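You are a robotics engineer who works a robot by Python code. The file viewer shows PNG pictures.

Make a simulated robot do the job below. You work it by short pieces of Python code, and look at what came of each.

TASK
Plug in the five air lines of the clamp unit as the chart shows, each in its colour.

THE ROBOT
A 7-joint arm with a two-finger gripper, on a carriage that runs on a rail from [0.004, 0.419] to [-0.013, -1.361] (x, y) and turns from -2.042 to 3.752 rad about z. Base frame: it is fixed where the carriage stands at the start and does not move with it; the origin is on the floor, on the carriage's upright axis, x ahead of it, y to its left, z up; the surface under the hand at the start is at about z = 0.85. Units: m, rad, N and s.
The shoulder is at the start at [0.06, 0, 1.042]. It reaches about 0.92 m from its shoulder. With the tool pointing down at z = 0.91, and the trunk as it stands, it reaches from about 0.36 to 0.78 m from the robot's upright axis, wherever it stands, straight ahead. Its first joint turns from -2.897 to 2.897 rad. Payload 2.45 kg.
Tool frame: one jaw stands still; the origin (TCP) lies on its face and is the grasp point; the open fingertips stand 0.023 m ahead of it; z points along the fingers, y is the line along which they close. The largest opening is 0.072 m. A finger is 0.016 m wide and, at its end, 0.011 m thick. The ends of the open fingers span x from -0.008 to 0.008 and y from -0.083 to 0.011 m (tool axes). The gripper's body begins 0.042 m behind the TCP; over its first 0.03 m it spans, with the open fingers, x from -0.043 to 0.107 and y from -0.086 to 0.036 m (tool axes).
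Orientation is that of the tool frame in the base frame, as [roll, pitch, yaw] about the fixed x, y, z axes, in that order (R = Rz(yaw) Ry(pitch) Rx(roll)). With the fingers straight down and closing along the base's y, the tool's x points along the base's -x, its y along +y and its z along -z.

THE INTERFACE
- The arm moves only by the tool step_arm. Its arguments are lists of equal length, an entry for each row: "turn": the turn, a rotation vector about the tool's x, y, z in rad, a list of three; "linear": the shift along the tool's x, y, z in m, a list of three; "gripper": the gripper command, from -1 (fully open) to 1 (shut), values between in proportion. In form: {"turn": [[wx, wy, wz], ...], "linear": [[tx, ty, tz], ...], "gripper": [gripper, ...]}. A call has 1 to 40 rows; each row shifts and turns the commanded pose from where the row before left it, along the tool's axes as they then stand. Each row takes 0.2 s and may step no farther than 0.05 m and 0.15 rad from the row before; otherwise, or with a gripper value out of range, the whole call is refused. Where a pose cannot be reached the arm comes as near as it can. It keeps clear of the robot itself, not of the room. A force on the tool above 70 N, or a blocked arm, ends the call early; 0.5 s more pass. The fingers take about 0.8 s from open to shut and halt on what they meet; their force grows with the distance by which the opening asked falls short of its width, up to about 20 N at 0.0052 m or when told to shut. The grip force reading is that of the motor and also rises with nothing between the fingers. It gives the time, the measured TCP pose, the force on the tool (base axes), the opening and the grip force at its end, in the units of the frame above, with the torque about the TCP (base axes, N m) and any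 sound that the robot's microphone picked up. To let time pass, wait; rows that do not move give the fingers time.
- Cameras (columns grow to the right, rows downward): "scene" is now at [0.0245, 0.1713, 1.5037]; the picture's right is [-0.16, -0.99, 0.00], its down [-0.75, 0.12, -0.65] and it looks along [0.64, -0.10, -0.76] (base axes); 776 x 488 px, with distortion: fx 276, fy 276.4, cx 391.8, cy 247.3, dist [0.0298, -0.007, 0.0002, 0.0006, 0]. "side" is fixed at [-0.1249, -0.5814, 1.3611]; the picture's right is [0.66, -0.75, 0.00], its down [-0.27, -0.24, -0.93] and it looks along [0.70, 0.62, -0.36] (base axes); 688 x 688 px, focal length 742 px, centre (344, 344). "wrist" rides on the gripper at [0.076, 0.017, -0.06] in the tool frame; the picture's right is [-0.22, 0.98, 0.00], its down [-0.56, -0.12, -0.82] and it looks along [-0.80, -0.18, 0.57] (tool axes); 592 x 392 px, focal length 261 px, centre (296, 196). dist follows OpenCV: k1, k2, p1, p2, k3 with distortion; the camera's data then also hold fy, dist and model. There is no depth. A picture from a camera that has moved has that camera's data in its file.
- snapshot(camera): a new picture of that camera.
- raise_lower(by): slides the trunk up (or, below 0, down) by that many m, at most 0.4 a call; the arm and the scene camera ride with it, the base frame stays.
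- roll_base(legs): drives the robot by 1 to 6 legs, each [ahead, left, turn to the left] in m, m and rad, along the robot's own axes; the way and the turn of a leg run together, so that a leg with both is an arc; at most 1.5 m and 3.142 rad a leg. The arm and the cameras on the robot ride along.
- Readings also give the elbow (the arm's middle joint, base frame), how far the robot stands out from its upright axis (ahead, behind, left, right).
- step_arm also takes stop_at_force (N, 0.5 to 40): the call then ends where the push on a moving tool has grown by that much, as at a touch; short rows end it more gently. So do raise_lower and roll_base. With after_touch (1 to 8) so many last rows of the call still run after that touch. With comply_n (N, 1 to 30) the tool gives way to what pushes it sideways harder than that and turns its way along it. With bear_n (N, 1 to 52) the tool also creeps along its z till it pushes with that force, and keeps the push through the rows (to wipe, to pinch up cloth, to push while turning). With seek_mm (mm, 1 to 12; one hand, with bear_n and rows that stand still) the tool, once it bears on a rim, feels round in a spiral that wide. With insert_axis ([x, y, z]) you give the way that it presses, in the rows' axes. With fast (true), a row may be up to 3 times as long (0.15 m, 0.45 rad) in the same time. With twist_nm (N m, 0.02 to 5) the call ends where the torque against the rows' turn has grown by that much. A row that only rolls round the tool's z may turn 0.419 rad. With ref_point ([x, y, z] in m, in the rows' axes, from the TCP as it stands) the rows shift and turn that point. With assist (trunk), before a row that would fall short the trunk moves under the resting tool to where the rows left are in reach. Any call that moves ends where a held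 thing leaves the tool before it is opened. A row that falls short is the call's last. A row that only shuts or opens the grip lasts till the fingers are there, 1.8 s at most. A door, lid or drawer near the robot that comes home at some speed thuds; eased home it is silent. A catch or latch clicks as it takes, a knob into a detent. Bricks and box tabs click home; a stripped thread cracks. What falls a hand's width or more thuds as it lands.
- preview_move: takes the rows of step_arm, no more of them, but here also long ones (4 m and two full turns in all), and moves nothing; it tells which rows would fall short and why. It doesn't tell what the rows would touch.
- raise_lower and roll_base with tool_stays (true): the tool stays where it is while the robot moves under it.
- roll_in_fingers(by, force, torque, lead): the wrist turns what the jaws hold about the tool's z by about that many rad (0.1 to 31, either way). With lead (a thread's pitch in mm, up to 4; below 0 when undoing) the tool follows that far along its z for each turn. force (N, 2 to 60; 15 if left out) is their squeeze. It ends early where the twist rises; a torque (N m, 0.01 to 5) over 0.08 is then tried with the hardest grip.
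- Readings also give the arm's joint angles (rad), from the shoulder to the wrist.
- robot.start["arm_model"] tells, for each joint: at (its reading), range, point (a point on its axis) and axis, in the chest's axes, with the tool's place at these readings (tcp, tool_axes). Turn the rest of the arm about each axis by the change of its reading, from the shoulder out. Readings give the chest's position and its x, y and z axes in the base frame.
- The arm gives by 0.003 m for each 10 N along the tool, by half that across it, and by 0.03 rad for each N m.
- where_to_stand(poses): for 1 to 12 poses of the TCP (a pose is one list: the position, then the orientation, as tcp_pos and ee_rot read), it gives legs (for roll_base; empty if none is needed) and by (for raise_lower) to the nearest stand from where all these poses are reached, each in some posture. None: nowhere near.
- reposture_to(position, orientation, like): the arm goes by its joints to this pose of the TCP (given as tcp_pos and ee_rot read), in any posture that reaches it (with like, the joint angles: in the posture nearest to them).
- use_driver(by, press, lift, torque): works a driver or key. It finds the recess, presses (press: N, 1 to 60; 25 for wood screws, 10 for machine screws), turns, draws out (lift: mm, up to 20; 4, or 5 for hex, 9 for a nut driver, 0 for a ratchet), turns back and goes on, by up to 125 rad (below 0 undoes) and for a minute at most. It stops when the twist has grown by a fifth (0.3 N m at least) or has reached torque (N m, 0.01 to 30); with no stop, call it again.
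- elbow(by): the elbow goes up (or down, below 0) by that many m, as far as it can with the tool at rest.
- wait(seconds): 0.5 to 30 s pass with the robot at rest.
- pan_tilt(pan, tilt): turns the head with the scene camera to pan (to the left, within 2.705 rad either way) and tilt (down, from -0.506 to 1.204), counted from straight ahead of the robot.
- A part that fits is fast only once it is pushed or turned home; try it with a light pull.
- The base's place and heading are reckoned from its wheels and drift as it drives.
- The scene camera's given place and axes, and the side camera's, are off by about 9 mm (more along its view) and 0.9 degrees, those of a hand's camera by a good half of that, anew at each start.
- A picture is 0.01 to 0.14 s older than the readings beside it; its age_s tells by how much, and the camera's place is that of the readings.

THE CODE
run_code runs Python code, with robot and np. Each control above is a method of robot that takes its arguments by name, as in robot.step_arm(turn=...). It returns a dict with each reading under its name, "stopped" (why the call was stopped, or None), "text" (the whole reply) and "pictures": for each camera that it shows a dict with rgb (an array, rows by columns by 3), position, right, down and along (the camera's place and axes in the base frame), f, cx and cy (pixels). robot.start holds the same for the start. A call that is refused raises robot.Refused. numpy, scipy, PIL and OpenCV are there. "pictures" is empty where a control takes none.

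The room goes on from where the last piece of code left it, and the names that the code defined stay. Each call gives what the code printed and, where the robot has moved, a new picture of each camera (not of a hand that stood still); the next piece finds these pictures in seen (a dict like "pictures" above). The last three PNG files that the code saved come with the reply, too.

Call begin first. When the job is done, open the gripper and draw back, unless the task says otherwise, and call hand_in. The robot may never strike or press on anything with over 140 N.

Request:
begin()

```text
The code runs in /workdir/runs/start0.
t: 0.0
tcp_pos: [0.4432, -0.1703, 1.1514]
ee_rot: [-3.141, 0.0, 3.141]
wrist_force: [-0.2, -0.4, 1.7]
ft_torque: [0.0, -0.01, 0.05]
width: 0.0721
finger_force: 0.1
joint angles: [0.583, 0.18, 0.192, 1.827, -0.415, 1.344, -0.757]
elbow: [0.1571, -0.0553, 1.4352]
trunk travel left (down, up): [-0.525, 0.065]
robot x, y, heading: [-0.0029, -0.0006, -0.002]
stands out: [0.508, 0.228, 0.63, 1.572]
chest position: [0.0001, -0.0007, 1.0413]
chest axes: [[1.0, 0.0, 0.0], [0.0, 1.0, 0.0], [0.0, 0.0, 1.0]]
head pan, tilt: [-0.155, 0.869]
at 0 s; pictures: scene, wrist, side
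```

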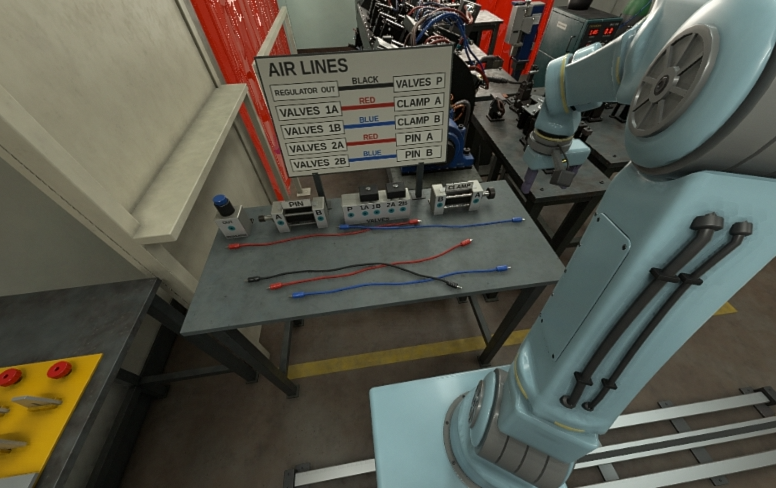

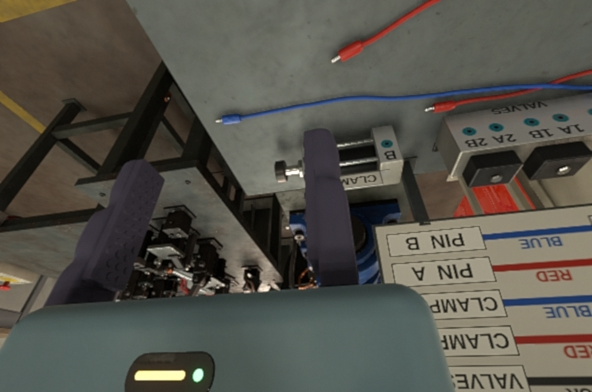

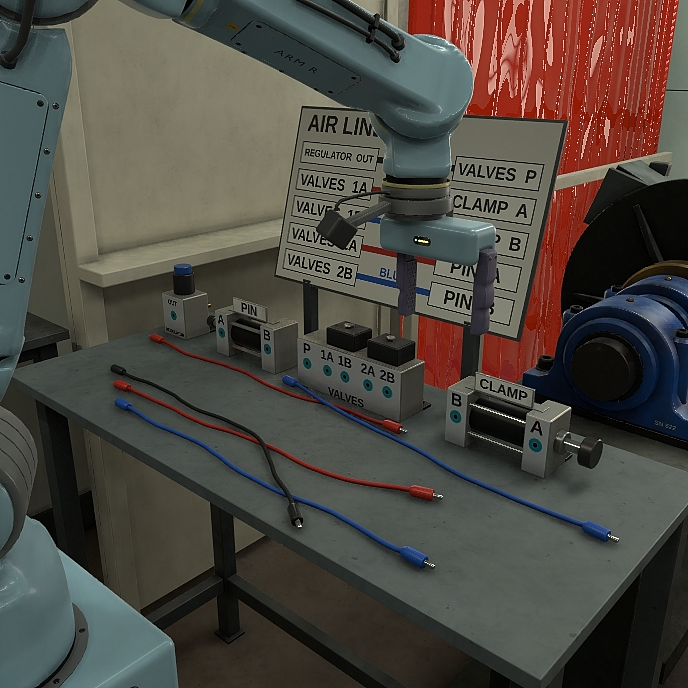

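```python
import pprint
from PIL import Image
s=robot.start
for k,v in s.items():
    if k!='pictures': print(k, v)
for k,p in s['pictures'].items():
    print(k,{a:b for a,b in p.items() if a!='rgb'})
def save(name,arr,crop=None,scale=3):
    im=Image.fromarray(np.asarray(arr).astype(np.uint8))
    if crop: im=im.crop(crop)
    im=im.resize((int(im.width*scale),int(im.height*scale)),Image.LANCZOS)
    im.save(name)
save('a.png',s['pictures']['scene']['rgb'],(170,30,570,350),3.5)
save('b.png',s['pictures']['side']['rgb'],(80,230,640,600),2.6)
```

```text
stopped None
text t: 0.0
tcp_pos: [0.4432, -0.1703, 1.1514]
ee_rot: [-3.141, 0.0, 3.141]
wrist_force: [-0.2, -0.4, 1.7]
ft_torque: [0.0, -0.01, 0.05]
width: 0.0721
finger_force: 0.1
joint angles: [0.583, 0.18, 0.192, 1.827, -0.415, 1.344, -0.757]
elbow: [0.1571, -0.0553, 1.4352]
trunk travel left (down, up): [-0.525, 0.065]
robot x, y, heading: [-0.0029, -0.0006, -0.002]
stands out: [0.508, 0.228, 0.63, 1.572]
chest position: [0.0001, -0.0007, 1.0413]
chest axes: [[1.0, 0.0, 0.0], [0.0, 1.0, 0.0], [0.0, 0.0, 1.0]]
head pan, tilt: [-0.155, 0.869]
t 0.0
tcp_pos [0.4432, -0.1703, 1.1514]
ee_rot [-3.141, 0.0, 3.141]
wrist_force [-0.2, -0.4, 1.7]
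ft_torque [0.0, -0.01, 0.05]
width 0.0721
finger_force 0.1
joint angles [0.583, 0.18, 0.192, 1.827, -0.415, 1.344, -0.757]
elbow [0.1571, -0.0553, 1.4352]
trunk travel left (down, up) [-0.525, 0.065]
robot x, y, heading [-0.0029, -0.0006, -0.002]
stands out [0.508, 0.228, 0.63, 1.572]
chest position [0.0001, -0.0007, 1.0413]
chest axes [[1.0, 0.0, 0.0], [0.0, 1.0, 0.0], [0.0, 0.0, 1.0]]
head pan, tilt [-0.155, 0.869]
arm_model {'at': [0.58346, 0.17907, 0.19268, 1.82736, -0.41591, 1.34355, -0.7566], 'range': [[-2.86234, 2.86234], [-1.46608, 2.05949], [-2.56563, 2.56563], [0.03491, 2.56563], [-2.86234, 2.86234], [-2.86234, 2.86234], [-3.00197, 3.00197]], 'point': [[0.06, 0.0, -0.1684], [0.06, 0.0, 0.0], [0.0781, -0.0119, 0.1198], [0.1552, -0.0541, 0.3927], [0.2571, -0.0961, 0.384], [0.4431, -0.17, 0.2917], [0.4432, -0.17, 0.2217]], 'axis': [[0.0, 0.0, -1.0], [0.551, 0.8345, 0.0], [0.1487, -0.0982, 0.984], [0.3835, 0.9229, 0.0341], [0.8439, -0.3352, -0.4189], [0.5946, 0.6297, -0.5], [0.0002, 0.0001, -1.0]], 'slides': [False, False, False, False, False, False, False], 'tcp': [0.4432, -0.17, 0.1101], 'tool_axes': [[-1.0, 0.0001, -0.0002], [0.0001, 1.0, 0.0001], [0.0002, 0.0001, -1.0]]}
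scene {'position': array([0.0245, 0.1713, 1.5037]), 'right': array([-0.1555, -0.9878,  0.    ]), 'down': array([-0.7543,  0.1188, -0.6457]), 'along': array([ 0.6379, -0.1004, -0.7636]), 'f': 276.0, 'cx': 391.8, 'cy': 247.3, 'fy': 276.4, 'dist': array([ 0.0298, -0.007 ,  0.0002,  0.0006,  0.    ]), 'model': 'radial', 'age_s': 0.028}
wrist {'position': array([ 0.3667, -0.1529,  1.2117]), 'right': array([ 2.182e-01,  9.759e-01, -7.000e-04]), 'down': array([ 0.5587, -0.1243,  0.82  ]), 'along': array([ 0.8002, -0.1793, -0.5724]), 'f': 261.2, 'cx': 296.0, 'cy': 196.0, 'age_s': 0.034}
side {'position': array([-0.1249, -0.5814,  1.3611]), 'right': array([ 0.6604, -0.7509,  0.    ]), 'down': array([-0.2692, -0.2367, -0.9335]), 'along': array([ 0.701 ,  0.6165, -0.3585]), 'f': 741.5, 'cx': 344.0, 'cy': 344.0, 'age_s': 0.057}
at 0 s; pictures: a.png, b.png
```

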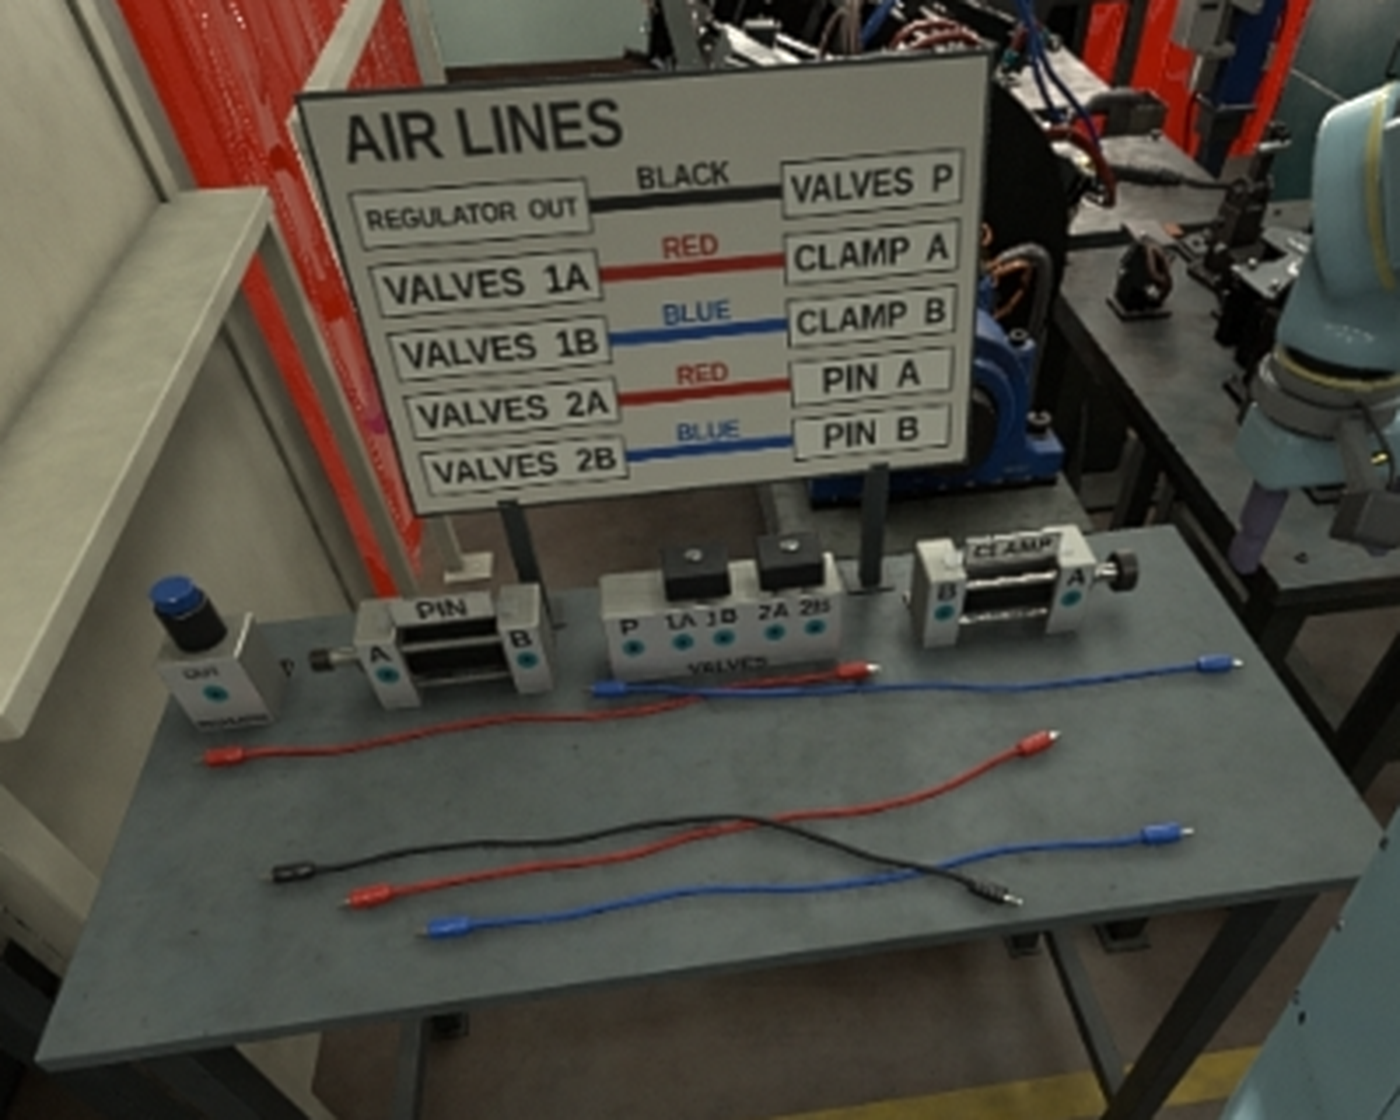

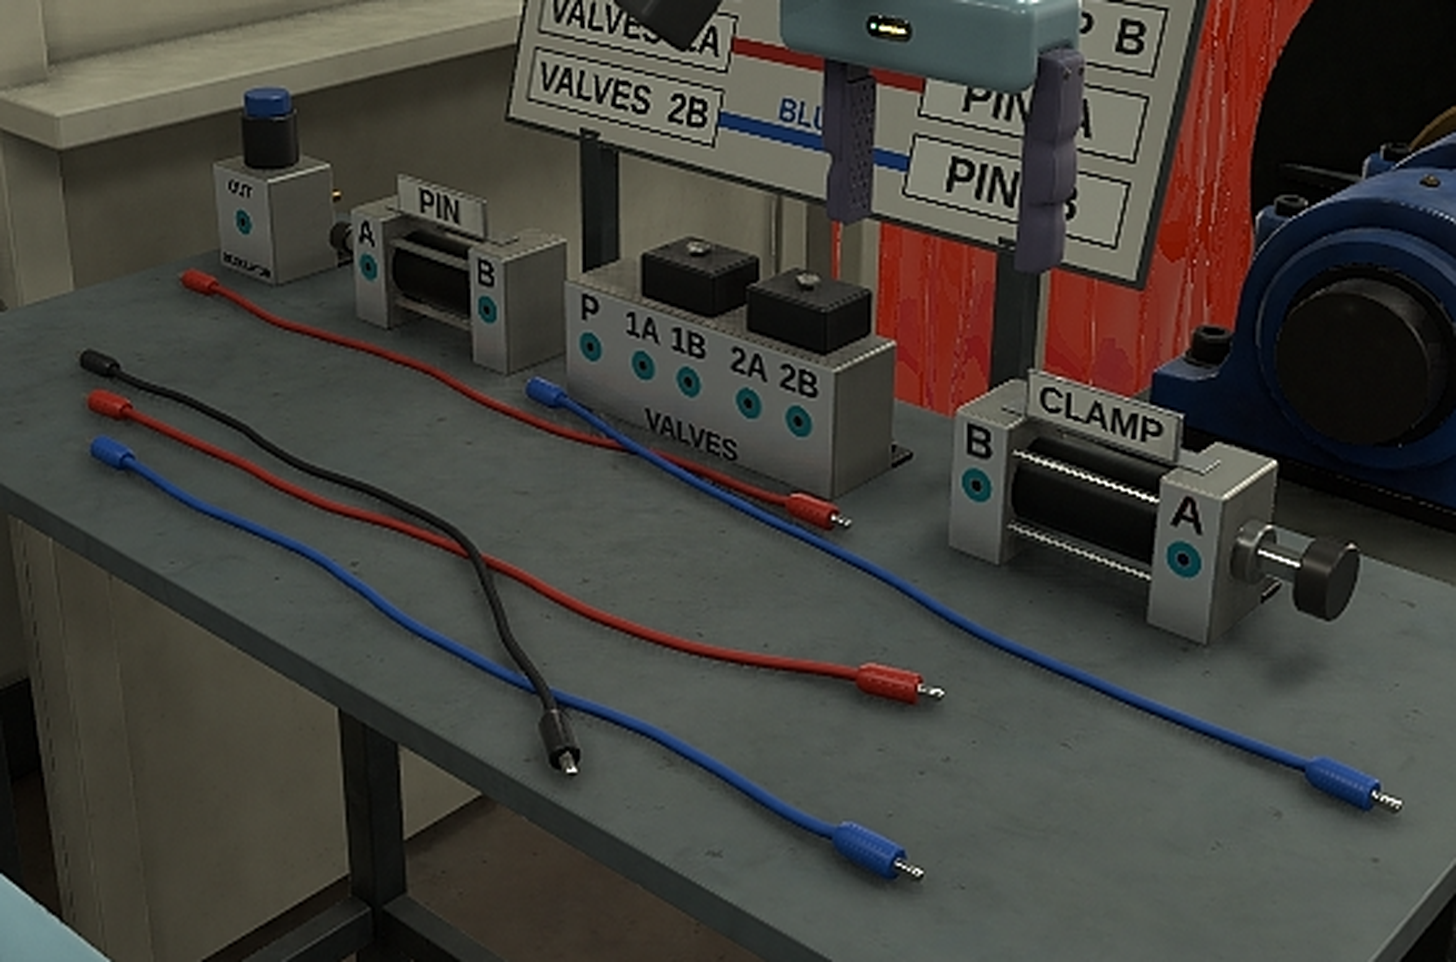

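```python
import cv2
from scipy.spatial.transform import Rotation as Rot
np.set_printoptions(precision=4,suppress=True,linewidth=160)
def ray(p,uv):
    u,v=uv
    if 'dist' in p:
        K=np.array([[p['f'],0,p['cx']],[0,p['fy'],p['cy']],[0,0,1]])
        xy=cv2.undistortPoints(np.array([[[u,v]]],float),K,np.array(p['dist']))[0,0]
    else: xy=[(u-p['cx'])/p['f'],(v-p['cy'])/p['f']]
    d=np.array(p['right'])*xy[0]+np.array(p['down'])*xy[1]+np.array(p['along'])
    return np.array(p['position']),d/np.linalg.norm(d)
def proj(p,X):
    X=np.atleast_2d(X)-p['position']
    c=np.stack([X@p['right'],X@p['down'],X@p['along']],1)
    if 'dist' in p:
        K=np.array([[p['f'],0,p['cx']],[0,p['fy'],p['cy']],[0,0,1]])
        return cv2.projectPoints(c,np.zeros(3),np.zeros(3),K,np.array(p['dist']))[0][:,0]
    return np.stack([c[:,0]/c[:,2]*p['f']+p['cx'],c[:,1]/c[:,2]*p['f']+p['cy']],1)
def tri(rs):
    A=np.zeros((3,3));b=np.zeros(3)
    for o,d in rs:
        M=np.eye(3)-np.outer(d,d);A+=M;b+=M@o
    X=np.linalg.solve(A,b)
    return X,[np.linalg.norm(np.cross(X-o,d)) for o,d in rs]
def onz(p,uv,z):
    o,d=ray(p,uv);return o+d*(z-o[2])/d[2]
P0=s['pictures']
sc=lambda u,v:(170+u/3.5,30+v/3.5)
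sd=lambda u,v:(80+u/2.6,230+v/2.6)
pts={'OUT':((214,692),(243,221)),'PINA':((386,674),(368,267)),'PINB':((527,659),(486,309)),'P':((633,648),(590,347)),'1A':((682,641),(643,365)),'1B':((723,637),(687,381)),'2A':((774,632),(748,403)),'2B':((814,627),(798,420)),'CLB':((944,612),(976,485)),'CLA':((1071,598),(1183,559)),
'r1L':((224,756),(199,282)),'r1R':((853,671),(813,510)),'b1L':((610,689),(545,391)),'b1R':((1216,663),(1343,783)),'kL':((293,873),(98,363)),'kR':((990,891),(560,738)),'r2L':((370,896),(109,405)),'r2R':((1035,744),(890,683)),'b2L':((449,928),(112,453)),'b2R':((1162,833),(868,850)),
'valveTL':((601,579),(567,280)),'sol1top':((692,555),(697,246)),'sol2top':((789,545),(807,280)),'clampsignTR':((1061,531),(1183,412)),'chartBL':((415,516),(506,120)),'chartBR':((967,463),(1143,288)),'regtop':((172,592),(267,94))}
for k,(a,b) in pts.items():
    X,e=tri([ray(P0['scene'],sc(*a)),ray(P0['side'],sd(*b))]);print(k,X,np.round(e,4))
for c in [(38,1060),(1400,875),(1175,527)]: print(onz(P0['scene'],sc(*c),0.85))
```

```text
OUT [0.6748 0.5571 0.903 ] [0.0019 0.0019]
PINA [0.6761 0.4158 0.9011] [0.0025 0.0025]
PINB [0.6745 0.2941 0.9022] [0.003 0.003]
P [0.6755 0.2002 0.9008] [0.0032 0.0032]
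1A [0.6767 0.1559 0.9011] [0.0038 0.0038]
1B [0.6752 0.1186 0.9018] [0.0039 0.0039]
2A [0.6756 0.0715 0.901 ] [0.0038 0.0038]
2B [0.6758 0.0343 0.9015] [0.004 0.004]
CLB [ 0.6749 -0.088   0.902 ] [0.0052 0.0052]
CLA [ 0.674  -0.2101  0.9024] [0.0057 0.0057]
r1L [0.6313 0.5552 0.8678] [0.0024 0.0024]
r1R [0.6489 0.0012 0.8658] [0.0043 0.0043]
b1L [0.66   0.2258 0.8681] [0.003 0.003]
b1R [ 0.5997 -0.3306  0.8681] [0.0075 0.0075]
kL [0.4978 0.4781 0.8678] [0.0027 0.0027]
kR [ 0.3949 -0.0528  0.8678] [0.0045 0.0045]
r2L [0.4672 0.4177 0.8663] [0.0033 0.0033]
r2R [ 0.5334 -0.1356  0.8666] [0.0055 0.0055]
b2L [0.4293 0.3565 0.866 ] [0.0032 0.0032]
b2R [ 0.4244 -0.2037  0.8678] [0.0065 0.0065]
valveTL [0.6917 0.2227 0.9493] [0.0188 0.0188]
sol1top [0.7062 0.1388 0.9739] [0.0028 0.0028]
sol2top [0.7054 0.0534 0.974 ] [0.0037 0.0037]
clampsignTR [ 0.6934 -0.1919  0.9685] [0.0038 0.0038]
chartBL [0.7703 0.3721 0.9949] [0.0021 0.0021]
chartBR [ 0.7724 -0.1237  0.9946] [0.0038 0.0038]
regtop [0.7026 0.5562 0.9926] [0.0004 0.0004]
[0.382  0.6338 0.85  ]
[ 0.3756 -0.3869  0.85  ]
[ 0.8354 -0.4018  0.85  ]
at 0 s; pictures: none, as the robot has not moved
```

```python
ST={'r':robot.start}
def Rm(e): return Rot.from_euler('xyz',e).as_matrix()
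def upd(r): ST['r']=r; return r
def pose():
    r=ST['r']; return np.array(r['tcp_pos'],float),Rm(r['ee_rot'])
RD=np.array([[-1,0,0],[0,1,0],[0,0,-1.]])
def Rdown(yaw=0,pitch=0,roll=0):
    # yaw about base z (deg); pitch>0: fingers lean forward; roll about the forward axis
    return Rot.from_euler('z',yaw,degrees=True).as_matrix()@Rot.from_euler('x',roll,degrees=True).as_matrix()@Rot.from_euler('y',-pitch,degrees=True).as_matrix()@RD
G={'g':-1.0}
def gw(w): return float(np.clip(1-2*w/0.072,-1,1))
def mkrows(way,step=0.03,astep=0.12,start=None):
    p,R=start if start is not None else pose()
    T=[];L=[]
    for (q,Q) in way:
        q=np.array(q,float)
        if Q is None: Q=R
        rv=Rot.from_matrix(R.T@Q).as_rotvec()
        n=max(1,int(np.ceil(np.linalg.norm(q-p)/step)),int(np.ceil(np.linalg.norm(rv)/astep)))
        d=(q-p)/n
        for i in range(n):
            L.append([float(x) for x in R.T@d]);T.append([float(x) for x in rv/n])
            R=R@Rot.from_rotvec(rv/n).as_matrix()
        p=q;R=Q
    return T,L
def brief(r):
    txt=r['text']
    extra=[l for l in txt.split('\n') if not l.startswith(('t:','tcp_pos','ee_rot','wrist_force','ft_torque','width','finger_force','joint angles','elbow','trunk travel','robot x','stands out','chest','head pan'))]
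    print('t',r['t'],'p',r['tcp_pos'],'e',r['ee_rot'],'F',r['wrist_force'],'w',r['width'],'ff',r['finger_force'],'stop:',r['stopped'],'|',' ; '.join(extra))
def path(way,step=0.03,astep=0.12,g=None,quiet=False,**kw):
    if g is not None: G['g']=g
    T,L=mkrows(way,step,astep)
    for i in range(0,len(T),40):
        r=upd(robot.step_arm(turn=T[i:i+40],linear=L[i:i+40],gripper=[G['g']]*len(T[i:i+40]),**kw))
        if r['stopped']: break
    if not quiet or r['stopped']: brief(r)
    return r
def go(q,Q=None,**kw): return path([(q,Q)],**kw)
def prev(way,step=0.04,astep=0.14):
    T,L=mkrows(way,step,astep)
    if len(T)>40: T,L=mkrows(way,1,3)
    r=robot.preview_move(turn=T,linear=L,gripper=[G['g']]*len(T));print(r['text'] if isinstance(r,dict) else r);return r
prev([([0.54,-0.12,1.0],Rdown())])
r=go([0.54,-0.12,1.0],Rdown())
print(r.keys()); print(r['text'])
```

```text
every row is in reach
t 1.9 p [0.5399, -0.1187, 1.0013] e [-3.141, 0.0, 3.141] F [-0.1, -0.8, -0.2] w 0.0721 ff 0.0 stop: None | joints allow a turn about the tool's z of: [5.585, -3.142]
dict_keys(['stopped', 'text', 't', 'tcp_pos', 'ee_rot', 'wrist_force', 'ft_torque', 'width', 'finger_force', 'joint angles', 'elbow', "joints allow a turn about the tool's z of", 'trunk travel left (down, up)', 'robot x, y, heading', 'stands out', 'chest position', 'chest axes', 'head pan, tilt', 'pictures'])
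t: 1.9
tcp_pos: [0.5399, -0.1187, 1.0013]
ee_rot: [-3.141, 0.0, 3.141]
wrist_force: [-0.1, -0.8, -0.2]
ft_torque: [0.02, 0.0, 0.01]
width: 0.0721
finger_force: 0.0
joint angles: [0.384, 0.52, 0.194, 1.813, -0.386, 0.96, -0.38]
elbow: [0.2801, -0.082, 1.3744]
joints allow a turn about the tool's z of: [5.585, -3.142]
trunk travel left (down, up): [-0.525, 0.065]
robot x, y, heading: [-0.0029, -0.0006, -0.002]
stands out: [0.598, 0.228, 0.63, 1.572]
chest position: [-0.0001, -0.0007, 1.0413]
chest axes: [[1.0, 0.0, 0.0002], [0.0, 1.0, 0.0], [-0.0002, 0.0, 1.0]]
head pan, tilt: [-0.155, 0.869]
at 2 s; pictures: scene, wrist, side
```

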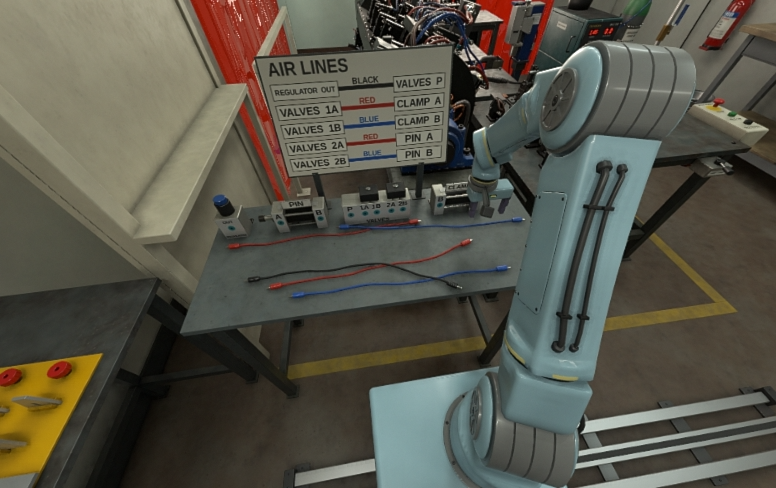

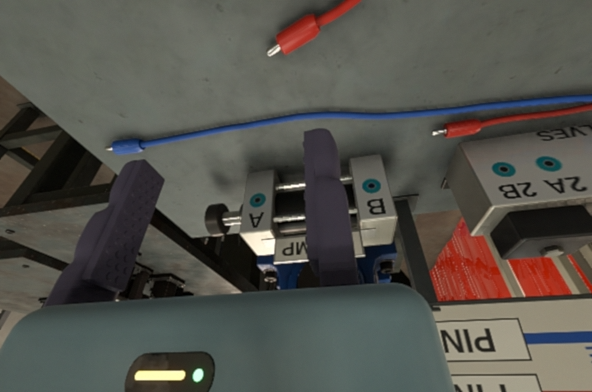

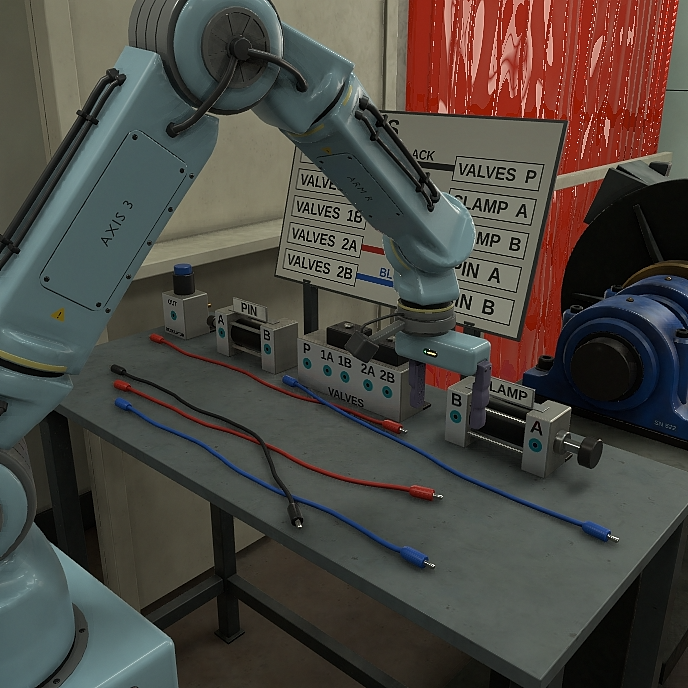

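```python
VIEWS=[]
def snap(cam='wrist'):
    r=robot.snapshot(camera=cam)
    return r
r=snap(); print(r.keys()); print(r['text'])
def settle(t=0.5):
    return upd(robot.wait(seconds=t))
def view(store=True):
    settle()
    pic=robot.snapshot(camera='wrist')['pictures']['wrist']
    p,R=pose()
    v={'pic':pic,'p':p,'R':R,'w':ST['r']['width'],'base':tuple(ST['r']['robot x, y, heading'])}
    if store: VIEWS.append(v)
    return v
v=view(); brief(ST['r'])
def camrel(v):
    pic=v['pic'];Rc=np.stack([pic['right'],pic['down'],pic['along']],1)
    return v['R'].T@(pic['position']-v['p']), v['R'].T@Rc
print(camrel(v))
plan=[([0.58,-0.13,0.96],Rdown()),([0.58,-0.04,0.96],Rdown()),([0.58,0.03,0.96],Rdown()),([0.58,0.10,0.96],Rdown(20)),([0.58,0.10,0.96],Rdown(-25)),([0.58,0.17,0.96],Rdown(0)),([0.58,0.26,0.96],Rdown(0)),([0.56,0.2,1.0],Rdown(-40,0,0)),([0.56,0.08,1.0],Rdown(0,-15,0)),([0.56,0.08,1.0],Rdown(0,15,0)),([0.56,0.08,1.0],Rdown(0,0,20)),([0.56,0.08,1.0],Rdown(0,0,-20)),([0.56,0.0,1.0],Rdown(35,0,0)),([0.5,0.05,0.96],Rdown(0,0,0))]
for q,Q in plan:
    r=go(q,Q,quiet=True)
    if r['stopped']: break
    v=view(); print(np.array(q)-v['p'],Rot.from_matrix(Q@v['R'].T).as_rotvec(),camrel(v)[0],ST['r']['wrist_force'])
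def sheet(imgs,name,cols=3,scale=1):
    h,w=imgs[0].shape[:2];rows=(len(imgs)+cols-1)//cols
    S=np.zeros((rows*h,cols*w,3),np.uint8)
    for i,im in enumerate(imgs): S[i//cols*h:(i//cols+1)*h,i%cols*w:(i%cols+1)*w]=im
    save(name,S,None,scale)
sheet([v['pic']['rgb'][::-1,::-1] for v in VIEWS],'a.png',3)
```

```text
dict_keys(['stopped', 'text', 'taken', 'pictures'])
taken
t 2.4 p [0.54, -0.1187, 1.0014] e [-3.141, 0.0, 3.141] F [0.0, 0.3, 0.6] w 0.0721 ff 0.1 stop: None | mean force: [-0.23, -0.34, -0.24]
(array([ 0.0765,  0.0176, -0.0595]), array([[-0.2164, -0.5581, -0.801 ],
       [ 0.9763, -0.1253, -0.1765],
       [-0.0019, -0.8203,  0.572 ]]))
[-0.0007  0.0007  0.    ] [ 0.0006 -0.      0.0006] [ 0.0778  0.0158 -0.0594] [-1.0, 0.1, -0.7]
[ 0.0006  0.0011 -0.0002] [ 0.0006 -0.      0.0006] [ 0.0759  0.0173 -0.0606] [-0.4, 0.3, 0.1]
[ 0.0013 -0.0018  0.0001] [ 0.0006 -0.      0.0006] [ 0.0761  0.0165 -0.0588] [0.4, 0.9, -0.3]
[-0.0008  0.0006 -0.0001] [ 0.0006  0.0002 -0.0005] [ 0.0768  0.0181 -0.0581] [0.1, -0.5, 0.2]
[0.0008 0.001  0.0013] [ 0.0036  0.0039 -0.0027] [ 0.0769  0.0175 -0.0606] [0.1, -0.1, 0.2]
[ 0.0008 -0.0005 -0.0019] [-0.0046 -0.008   0.0046] [ 0.0761  0.0178 -0.0582] [-0.5, 0.6, 0.5]
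[-0.0027 -0.0003  0.0019] [-0.0056  0.003  -0.0016] [ 0.0763  0.0176 -0.0594] [0.0, 0.8, -0.7]
[ 0.0011 -0.0007 -0.0007] [ 0.0012  0.0055 -0.0025] [ 0.0756  0.0171 -0.0584] [-0.1, 0.0, 0.0]
[ 0.0005  0.0005 -0.0019] [-0.0025 -0.0012  0.0043] [ 0.0753  0.0159 -0.0578] [-0.3, -0.5, 0.1]
[0.0005 0.0007 0.0004] [ 0.0035 -0.0008 -0.0077] [ 0.0743  0.0182 -0.0592] [-1.0, 0.6, 0.0]
[-0.0012 -0.0005 -0.0012] [ 0.0025 -0.006   0.0026] [ 0.076   0.0174 -0.0586] [-0.6, 0.0, -0.4]
[ 0.0007 -0.0007  0.0017] [-0.0005 -0.001   0.0036] [ 0.0762  0.0176 -0.0591] [-0.1, 0.8, -0.3]
[-0.0003  0.0008 -0.0003] [-0.0013  0.0064 -0.0047] [ 0.0755  0.0178 -0.0589] [-0.1, 0.3, -0.1]
[0.0002 0.0003 0.0007] [-0.0026  0.002  -0.0006] [ 0.076   0.0182 -0.0593] [0.8, -0.1, 0.6]
at 28 s; pictures: scene, wrist, side, a.png
```

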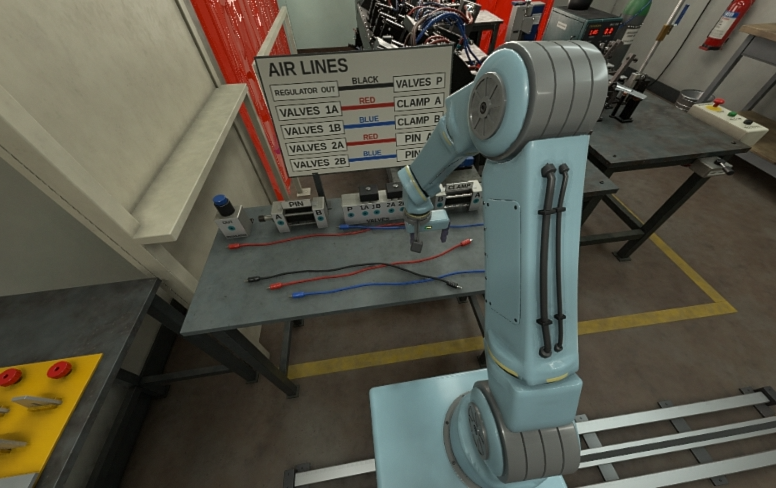

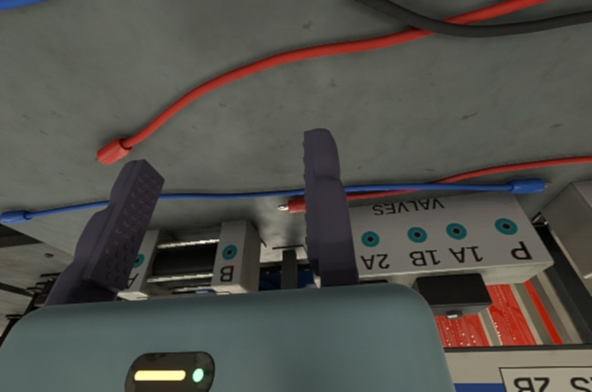

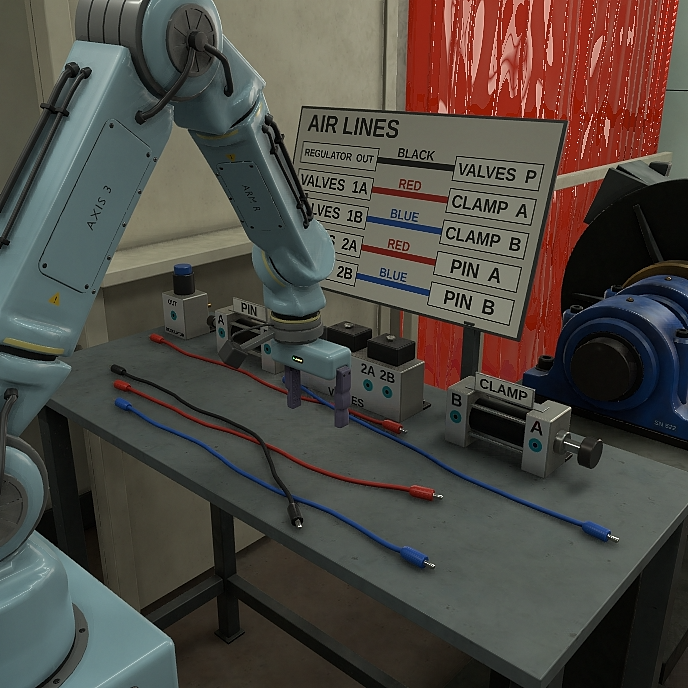

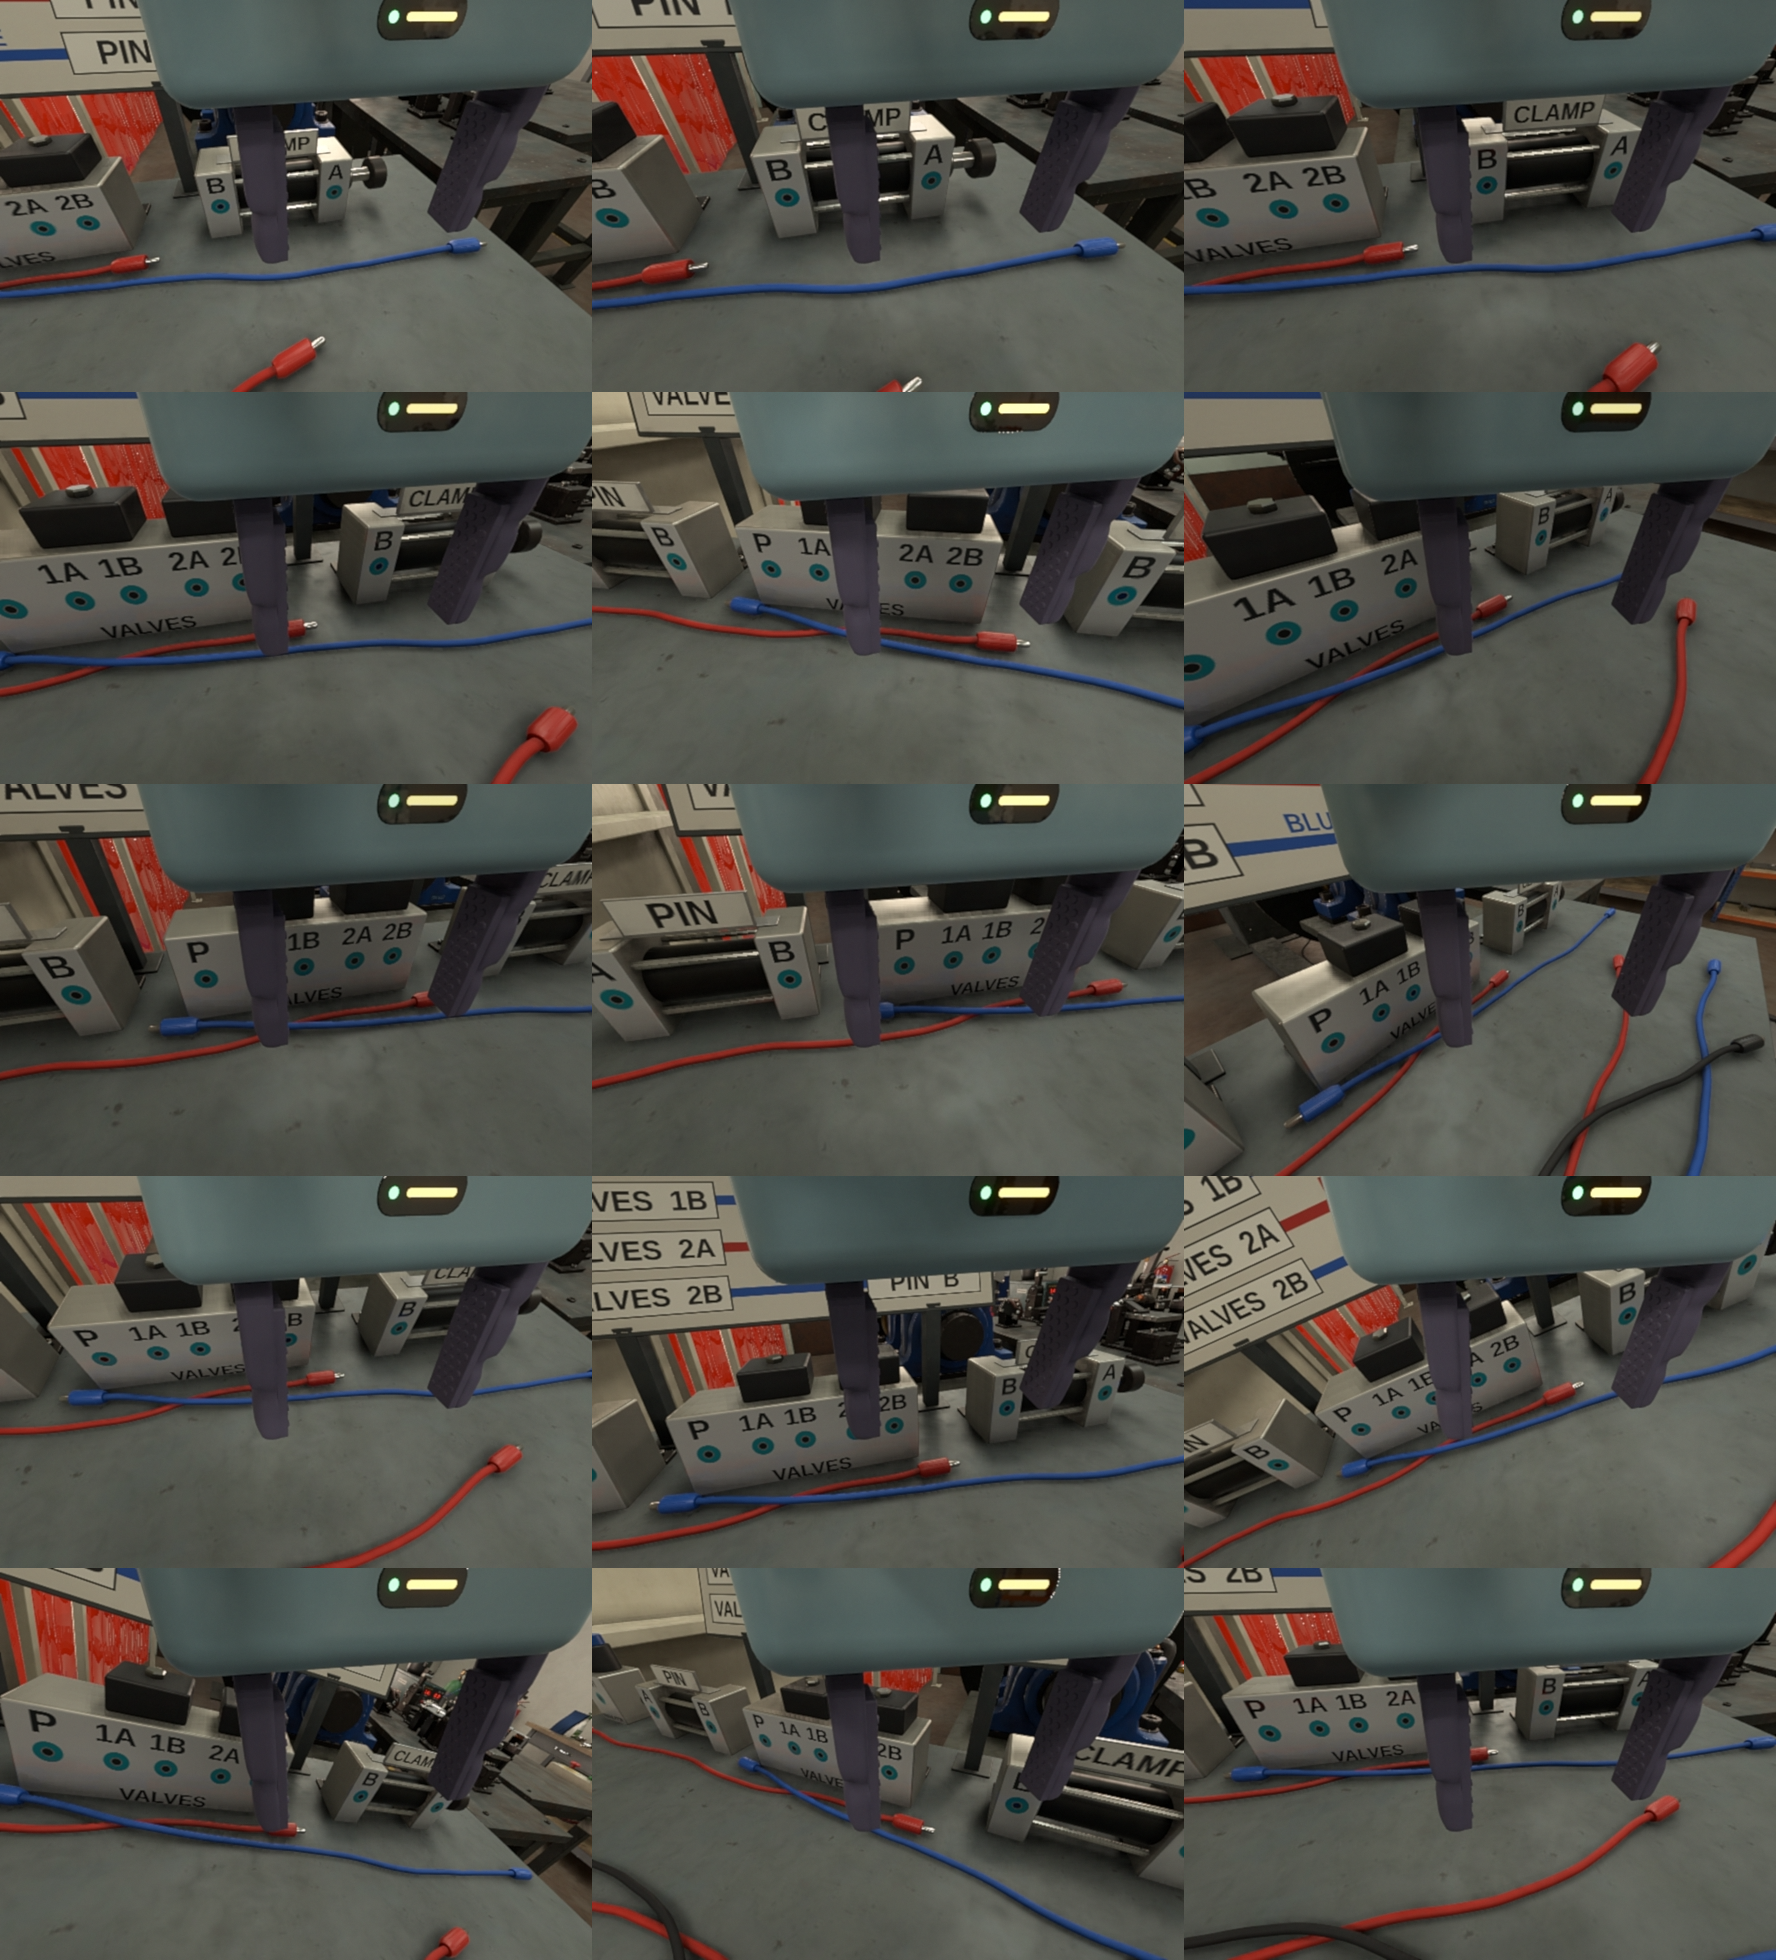

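```python
from scipy.optimize import least_squares
from scipy import ndimage as ndi
def rings(rgb,minA=25):
    a=rgb.astype(float)
    t=(np.minimum(a[...,1],a[...,2])-a[...,0])/(a.max(2)+10)
    hsv=cv2.cvtColor(rgb,cv2.COLOR_RGB2HSV)
    m=(t>0.33)&(hsv[...,0]>80)&(hsv[...,0]<100)&(a.max(2)>35)
    lab,n=ndi.label(m);out=[]
    for i in range(1,n+1):
        mm=lab==i
        if mm.sum()<minA: continue
        f=ndi.binary_fill_holes(mm)
        ys,xs=np.nonzero(f)
        if xs.min()<2 or ys.min()<2 or xs.max()>rgb.shape[1]-3 or ys.max()>rgb.shape[0]-3: continue
        if f.sum()-mm.sum()<2: continue
        C=np.cov(np.stack([xs,ys]));A=4*np.pi*np.sqrt(np.linalg.det(C))
        if abs(f.sum()/A-1)>0.04: continue
        # subpixel centroid
        d=ndi.binary_dilation(f,iterations=2);core=ndi.binary_erosion(f,iterations=2)
        c=np.minimum(a[...,1],a[...,2])-a[...,0]
        hi=np.median(c[mm]);lo=np.median(c[ndi.binary_dilation(d,iterations=2)&~d])
        w=np.clip((c-lo)/(hi-lo),0,1)*d;w[core]=1
        Y,X=np.nonzero(w>0);ww=w[Y,X]
        out.append(((X*ww).sum()/ww.sum(),(Y*ww).sum()/ww.sum(),ww.sum()))
    return out
PORT={k:tri([ray(P0['scene'],sc(*pts[k][0])),ray(P0['side'],sd(*pts[k][1]))])[0] for k in ['OUT','PINA','PINB','P','1A','1B','2A','2B','CLB','CLA']}
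OBS=[]
for i,v in enumerate(VIEWS):
    rs=rings(v['pic']['rgb']);line=[]
    for (x,y,A) in rs:
        o,d=ray(v['pic'],(x,y))
        best=min(PORT,key=lambda k:np.linalg.norm(np.cross(PORT[k]-o,d)))
        e=np.linalg.norm(np.cross(PORT[best]-o,d))
        if e<0.02: OBS.append((i,best,x,y,A));line.append((best,round(e,3)))
    print(i,line)
rel=[camrel(v) for v in VIEWS]
t0=np.mean([r[0] for r in rel],0);R0=Rot.from_matrix([r[1] for r in rel]).mean().as_matrix()
print(t0,np.std([r[0] for r in rel],0),np.std([Rot.from_matrix(R0.T@r[1]).as_rotvec() for r in rel],0))
names=sorted({o[1] for o in OBS})
def campose(v,mode):
    pic=v['pic'];Rc=np.stack([pic['right'],pic['down'],pic['along']],1)
    if mode=='cam': return np.array(pic['position']),Rc
    if mode=='tcp': return v['p']+v['R']@t0, v['R']@R0
    if mode=='avg': return (v['p']+v['R']@t0+pic['position'])/2,Rc
def res(x,mode,ff):
    dR=Rot.from_rotvec(x[3:6]).as_matrix();out=[]
    for i,k,u,vv,A in OBS:
        o,Rc=campose(VIEWS[i],mode);o=o+Rc@x[:3];Rc=Rc@dR
        j=names.index(k);c=Rc.T@(x[7+3*j:10+3*j]-o);f=261.2*(1+x[6]*ff)
        out+=[c[0]/c[2]*f+295.5-u,c[1]/c[2]*f+195.5-vv]
    return np.array(out)
for mode in ['cam','tcp','avg']:
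  for ff in [0,1]:
    x0=np.concatenate([np.zeros(7)]+[PORT[k] for k in names])
    so=least_squares(res,x0,args=(mode,ff),loss='soft_l1',f_scale=0.7)
    print(mode,ff,np.std(so.fun),so.x[:7])
    if ff==0:
        for j,k in enumerate(names): print('  ',k,so.x[7+3*j:10+3*j])
```

```text
0 [('2A', np.float64(0.008)), ('2B', np.float64(0.009)), ('CLB', np.float64(0.015)), ('CLA', np.float64(0.02))]
1 [('2B', np.float64(0.005)), ('CLB', np.float64(0.012)), ('CLA', np.float64(0.018))]
2 [('1B', np.float64(0.007)), ('2A', np.float64(0.01)), ('2B', np.float64(0.012)), ('CLB', np.float64(0.019))]
3 [('1A', np.float64(0.01)), ('1B', np.float64(0.012)), ('2A', np.float64(0.015))]
4 [('2A', np.float64(0.016)), ('2A', np.float64(0.019)), ('1A', np.float64(0.014)), ('P', np.float64(0.011)), ('PINB', np.float64(0.005))]
5 [('1A', np.float64(0.018)), ('1A', np.float64(0.019))]
6 [('PINB', np.float64(0.012)), ('P', np.float64(0.019)), ('1A', np.float64(0.015)), ('1B', np.float64(0.02)), ('2A', np.float64(0.01))]
7 [('PINA', np.float64(0.011)), ('P', np.float64(0.016)), ('1A', np.float64(0.008))]
8 [('1A', np.float64(0.013))]
9 [('P', np.float64(0.014)), ('1A', np.float64(0.015)), ('1B', np.float64(0.017))]
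10 [('P', np.float64(0.013)), ('1A', np.float64(0.015)), ('1B', np.float64(0.017)), ('2A', np.float64(0.017))]
11 [('PINB', np.float64(0.009)), ('1A', np.float64(0.014)), ('2A', np.float64(0.018)), ('2B', np.float64(0.02))]
12 [('2A', np.float64(0.02)), ('1B', np.float64(0.018)), ('1A', np.float64(0.015)), ('P', np.float64(0.013))]
13 [('CLB', np.float64(0.02)), ('2B', np.float64(0.013)), ('1B', np.float64(0.009))]
14 [('P', np.float64(0.011)), ('1A', np.float64(0.013)), ('1B', np.float64(0.015)), ('2A', np.float64(0.017))]
[ 0.0761  0.0174 -0.0591] [0.0008 0.0007 0.0008] [0.0013 0.0015 0.0016]
cam 0 10.399931717393184 [-0.0054 -0.0022  0.001   0.0079  0.0003  0.0006 -0.0175]
   1A [0.6595 0.1566 0.9141]
   1B [0.6893 0.1318 0.8937]
   2A [0.6876 0.0838 0.8941]
   2B [0.6919 0.0481 0.8913]
   CLA [ 0.7019 -0.2072  0.8823]
   CLB [ 0.6906 -0.0767  0.8916]
   P [0.6833 0.2114 0.8983]
   PINA [0.7122 0.4529 0.8797]
   PINB [0.6931 0.3143 0.8913]
cam 1 10.383265405205401 [-0.006  -0.0024 -0.0032  0.0087  0.0033  0.0005  0.0203]
tcp 0 10.62688541314842 [-0.0059 -0.0037  0.0031  0.0053  0.009   0.0047 -0.0402]
   1A [0.6616 0.1576 0.9123]
   1B [0.6903 0.1334 0.892 ]
   2A [0.689  0.085  0.8924]
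   2B [0.6921 0.0494 0.8905]
   CLA [ 0.6903 -0.1988  0.89  ]
   CLB [ 0.6907 -0.0748  0.8903]
   P [0.6867 0.2142 0.8957]
   PINA [0.75   0.4863 0.8572]
   PINB [0.6939 0.3154 0.8917]
tcp 1 10.614118501481766 [-0.0068 -0.0035  0.0003  0.0064  0.0131  0.0047  0.0155]
avg 0 10.571104471918563 [-0.0056 -0.0007  0.0014  0.0089  0.0032  0.0022  0.0225]
   1A [0.6607 0.1567 0.9151]
   1B [0.6908 0.1325 0.8942]
   2A [0.6888 0.0841 0.895 ]
   2B [0.6922 0.0481 0.8928]
   CLA [ 0.6981 -0.204   0.8866]
   CLB [ 0.691  -0.0761  0.8926]
   P [0.6861 0.2129 0.8982]
   PINA [0.6136 0.3659 0.9457]
   PINB [0.6936 0.3139 0.8933]
avg 1 10.54398948888555 [-0.0063 -0.0007 -0.0017  0.0099  0.0063  0.0021  0.0165]
at 28 s; pictures: none, as the robot has not moved
```

```python
PORT0={k:v+np.array([0.015,0.014,-0.009]) for k,v in PORT.items()}
OBS=[]
for i,v in enumerate(VIEWS):
    rs=rings(v['pic']['rgb']);line=[]
    for (x,y,A) in rs:
        o,d=ray(v['pic'],(x,y))
        best=min(PORT0,key=lambda k:np.linalg.norm(np.cross(PORT0[k]-o,d)))
        e=np.linalg.norm(np.cross(PORT0[best]-o,d))
        if e<0.016: OBS.append((i,best,x,y,A));line.append((best,float(round(e,3))))
    print(i,line)
names=sorted({o[1] for o in OBS})
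for mode in ['cam','tcp','avg']:
  for ff in [0,1]:
    x0=np.concatenate([np.zeros(7)]+[PORT0[k] for k in names])
    so=least_squares(res,x0,args=(mode,ff),loss='soft_l1',f_scale=0.7)
    print(mode,ff,np.std(so.fun),so.x[:7])
    if ff==0:
        for j,k in enumerate(names): print('  ',k,so.x[7+3*j:10+3*j])
```

```text
0 [('2A', 0.006), ('2B', 0.005), ('CLB', 0.004), ('CLA', 0.004)]
1 [('2B', 0.004), ('CLB', 0.003), ('CLA', 0.002)]
2 [('1B', 0.006), ('2A', 0.006), ('2B', 0.005), ('CLB', 0.004), ('CLA', 0.004)]
3 [('1A', 0.006), ('1B', 0.006), ('2A', 0.006), ('CLB', 0.003)]
4 [('CLB', 0.002), ('2B', 0.005), ('2A', 0.006), ('1A', 0.007), ('P', 0.008), ('PINB', 0.007)]
5 [('1A', 0.007), ('1B', 0.006), ('2A', 0.006), ('CLB', 0.004)]
6 [('PINB', 0.008), ('P', 0.009), ('1B', 0.006), ('2A', 0.005), ('2B', 0.004)]
7 [('PINA', 0.009), ('PINB', 0.01), ('P', 0.009), ('1A', 0.006), ('1B', 0.006)]
8 [('P', 0.008), ('1A', 0.006), ('1B', 0.006)]
9 [('P', 0.007), ('1A', 0.006), ('1B', 0.006), ('CLB', 0.003)]
10 [('P', 0.009), ('1A', 0.008), ('1B', 0.007), ('2B', 0.006), ('CLB', 0.005), ('CLA', 0.004)]
11 [('PINB', 0.008), ('1A', 0.007), ('2A', 0.006), ('2B', 0.005), ('CLB', 0.005), ('CLA', 0.005)]
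12 [('CLB', 0.002), ('2A', 0.004), ('1B', 0.005), ('1A', 0.005), ('P', 0.007)]
13 [('CLB', 0.003), ('2B', 0.005), ('1B', 0.006)]
14 [('P', 0.007), ('1A', 0.007), ('1B', 0.006), ('2A', 0.006), ('CLB', 0.003)]
cam 0 0.5160034235997326 [-0.0045  0.0013 -0.0013  0.0102 -0.0004 -0.0008 -0.0318]
   1A [0.6914 0.1719 0.8955]
   1B [0.6909 0.1338 0.8957]
   2A [0.6901 0.086  0.8958]
   2B [0.6906 0.048  0.8957]
   CLA [ 0.6881 -0.2006  0.8963]
   CLB [ 0.689  -0.0761  0.896 ]
   P [0.6921 0.2178 0.8952]
   PINA [0.6702 0.417  0.9108]
   PINB [0.693  0.3147 0.895 ]
cam 1 0.5142164688032211 [-0.0045  0.0013 -0.0008  0.0101 -0.0005 -0.0007 -0.0026]
tcp 0 0.5688747529411208 [-0.0044 -0.0012  0.0008  0.0065  0.0029  0.0026 -0.0042]
   1A [0.6925 0.1726 0.8932]
   1B [0.6918 0.1344 0.8931]
   2A [0.6911 0.0863 0.8933]
   2B [0.691  0.0486 0.8936]
   CLA [ 0.6868 -0.1979  0.8944]
   CLB [ 0.6892 -0.075   0.8937]
   P [0.6938 0.2187 0.8929]
   PINA [0.6933 0.4366 0.8954]
   PINB [0.6939 0.3153 0.8937]
tcp 1 0.5602540009457033 [-0.0044 -0.0011 -0.0005  0.0068  0.0031  0.0026  0.006 ]
avg 0 0.38257067298924746 [-0.0045  0.001  -0.0007  0.0089  0.0017  0.0007  0.0201]
   1A [0.6916 0.1723 0.8956]
   1B [0.6913 0.1342 0.8955]
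   2A [0.6904 0.0863 0.8958]
   2B [0.6907 0.0484 0.8957]
   CLA [ 0.6875 -0.1989  0.8964]
   CLB [ 0.6893 -0.0754  0.8957]
   P [0.6925 0.2181 0.8954]
   PINA [0.6953 0.4388 0.8945]
   PINB [0.6932 0.3148 0.8954]
avg 1 0.38160684582240206 [-0.0045  0.001  -0.0014  0.009   0.0019  0.0007  0.003 ]
at 28 s; pictures: none, as the robot has not moved
```

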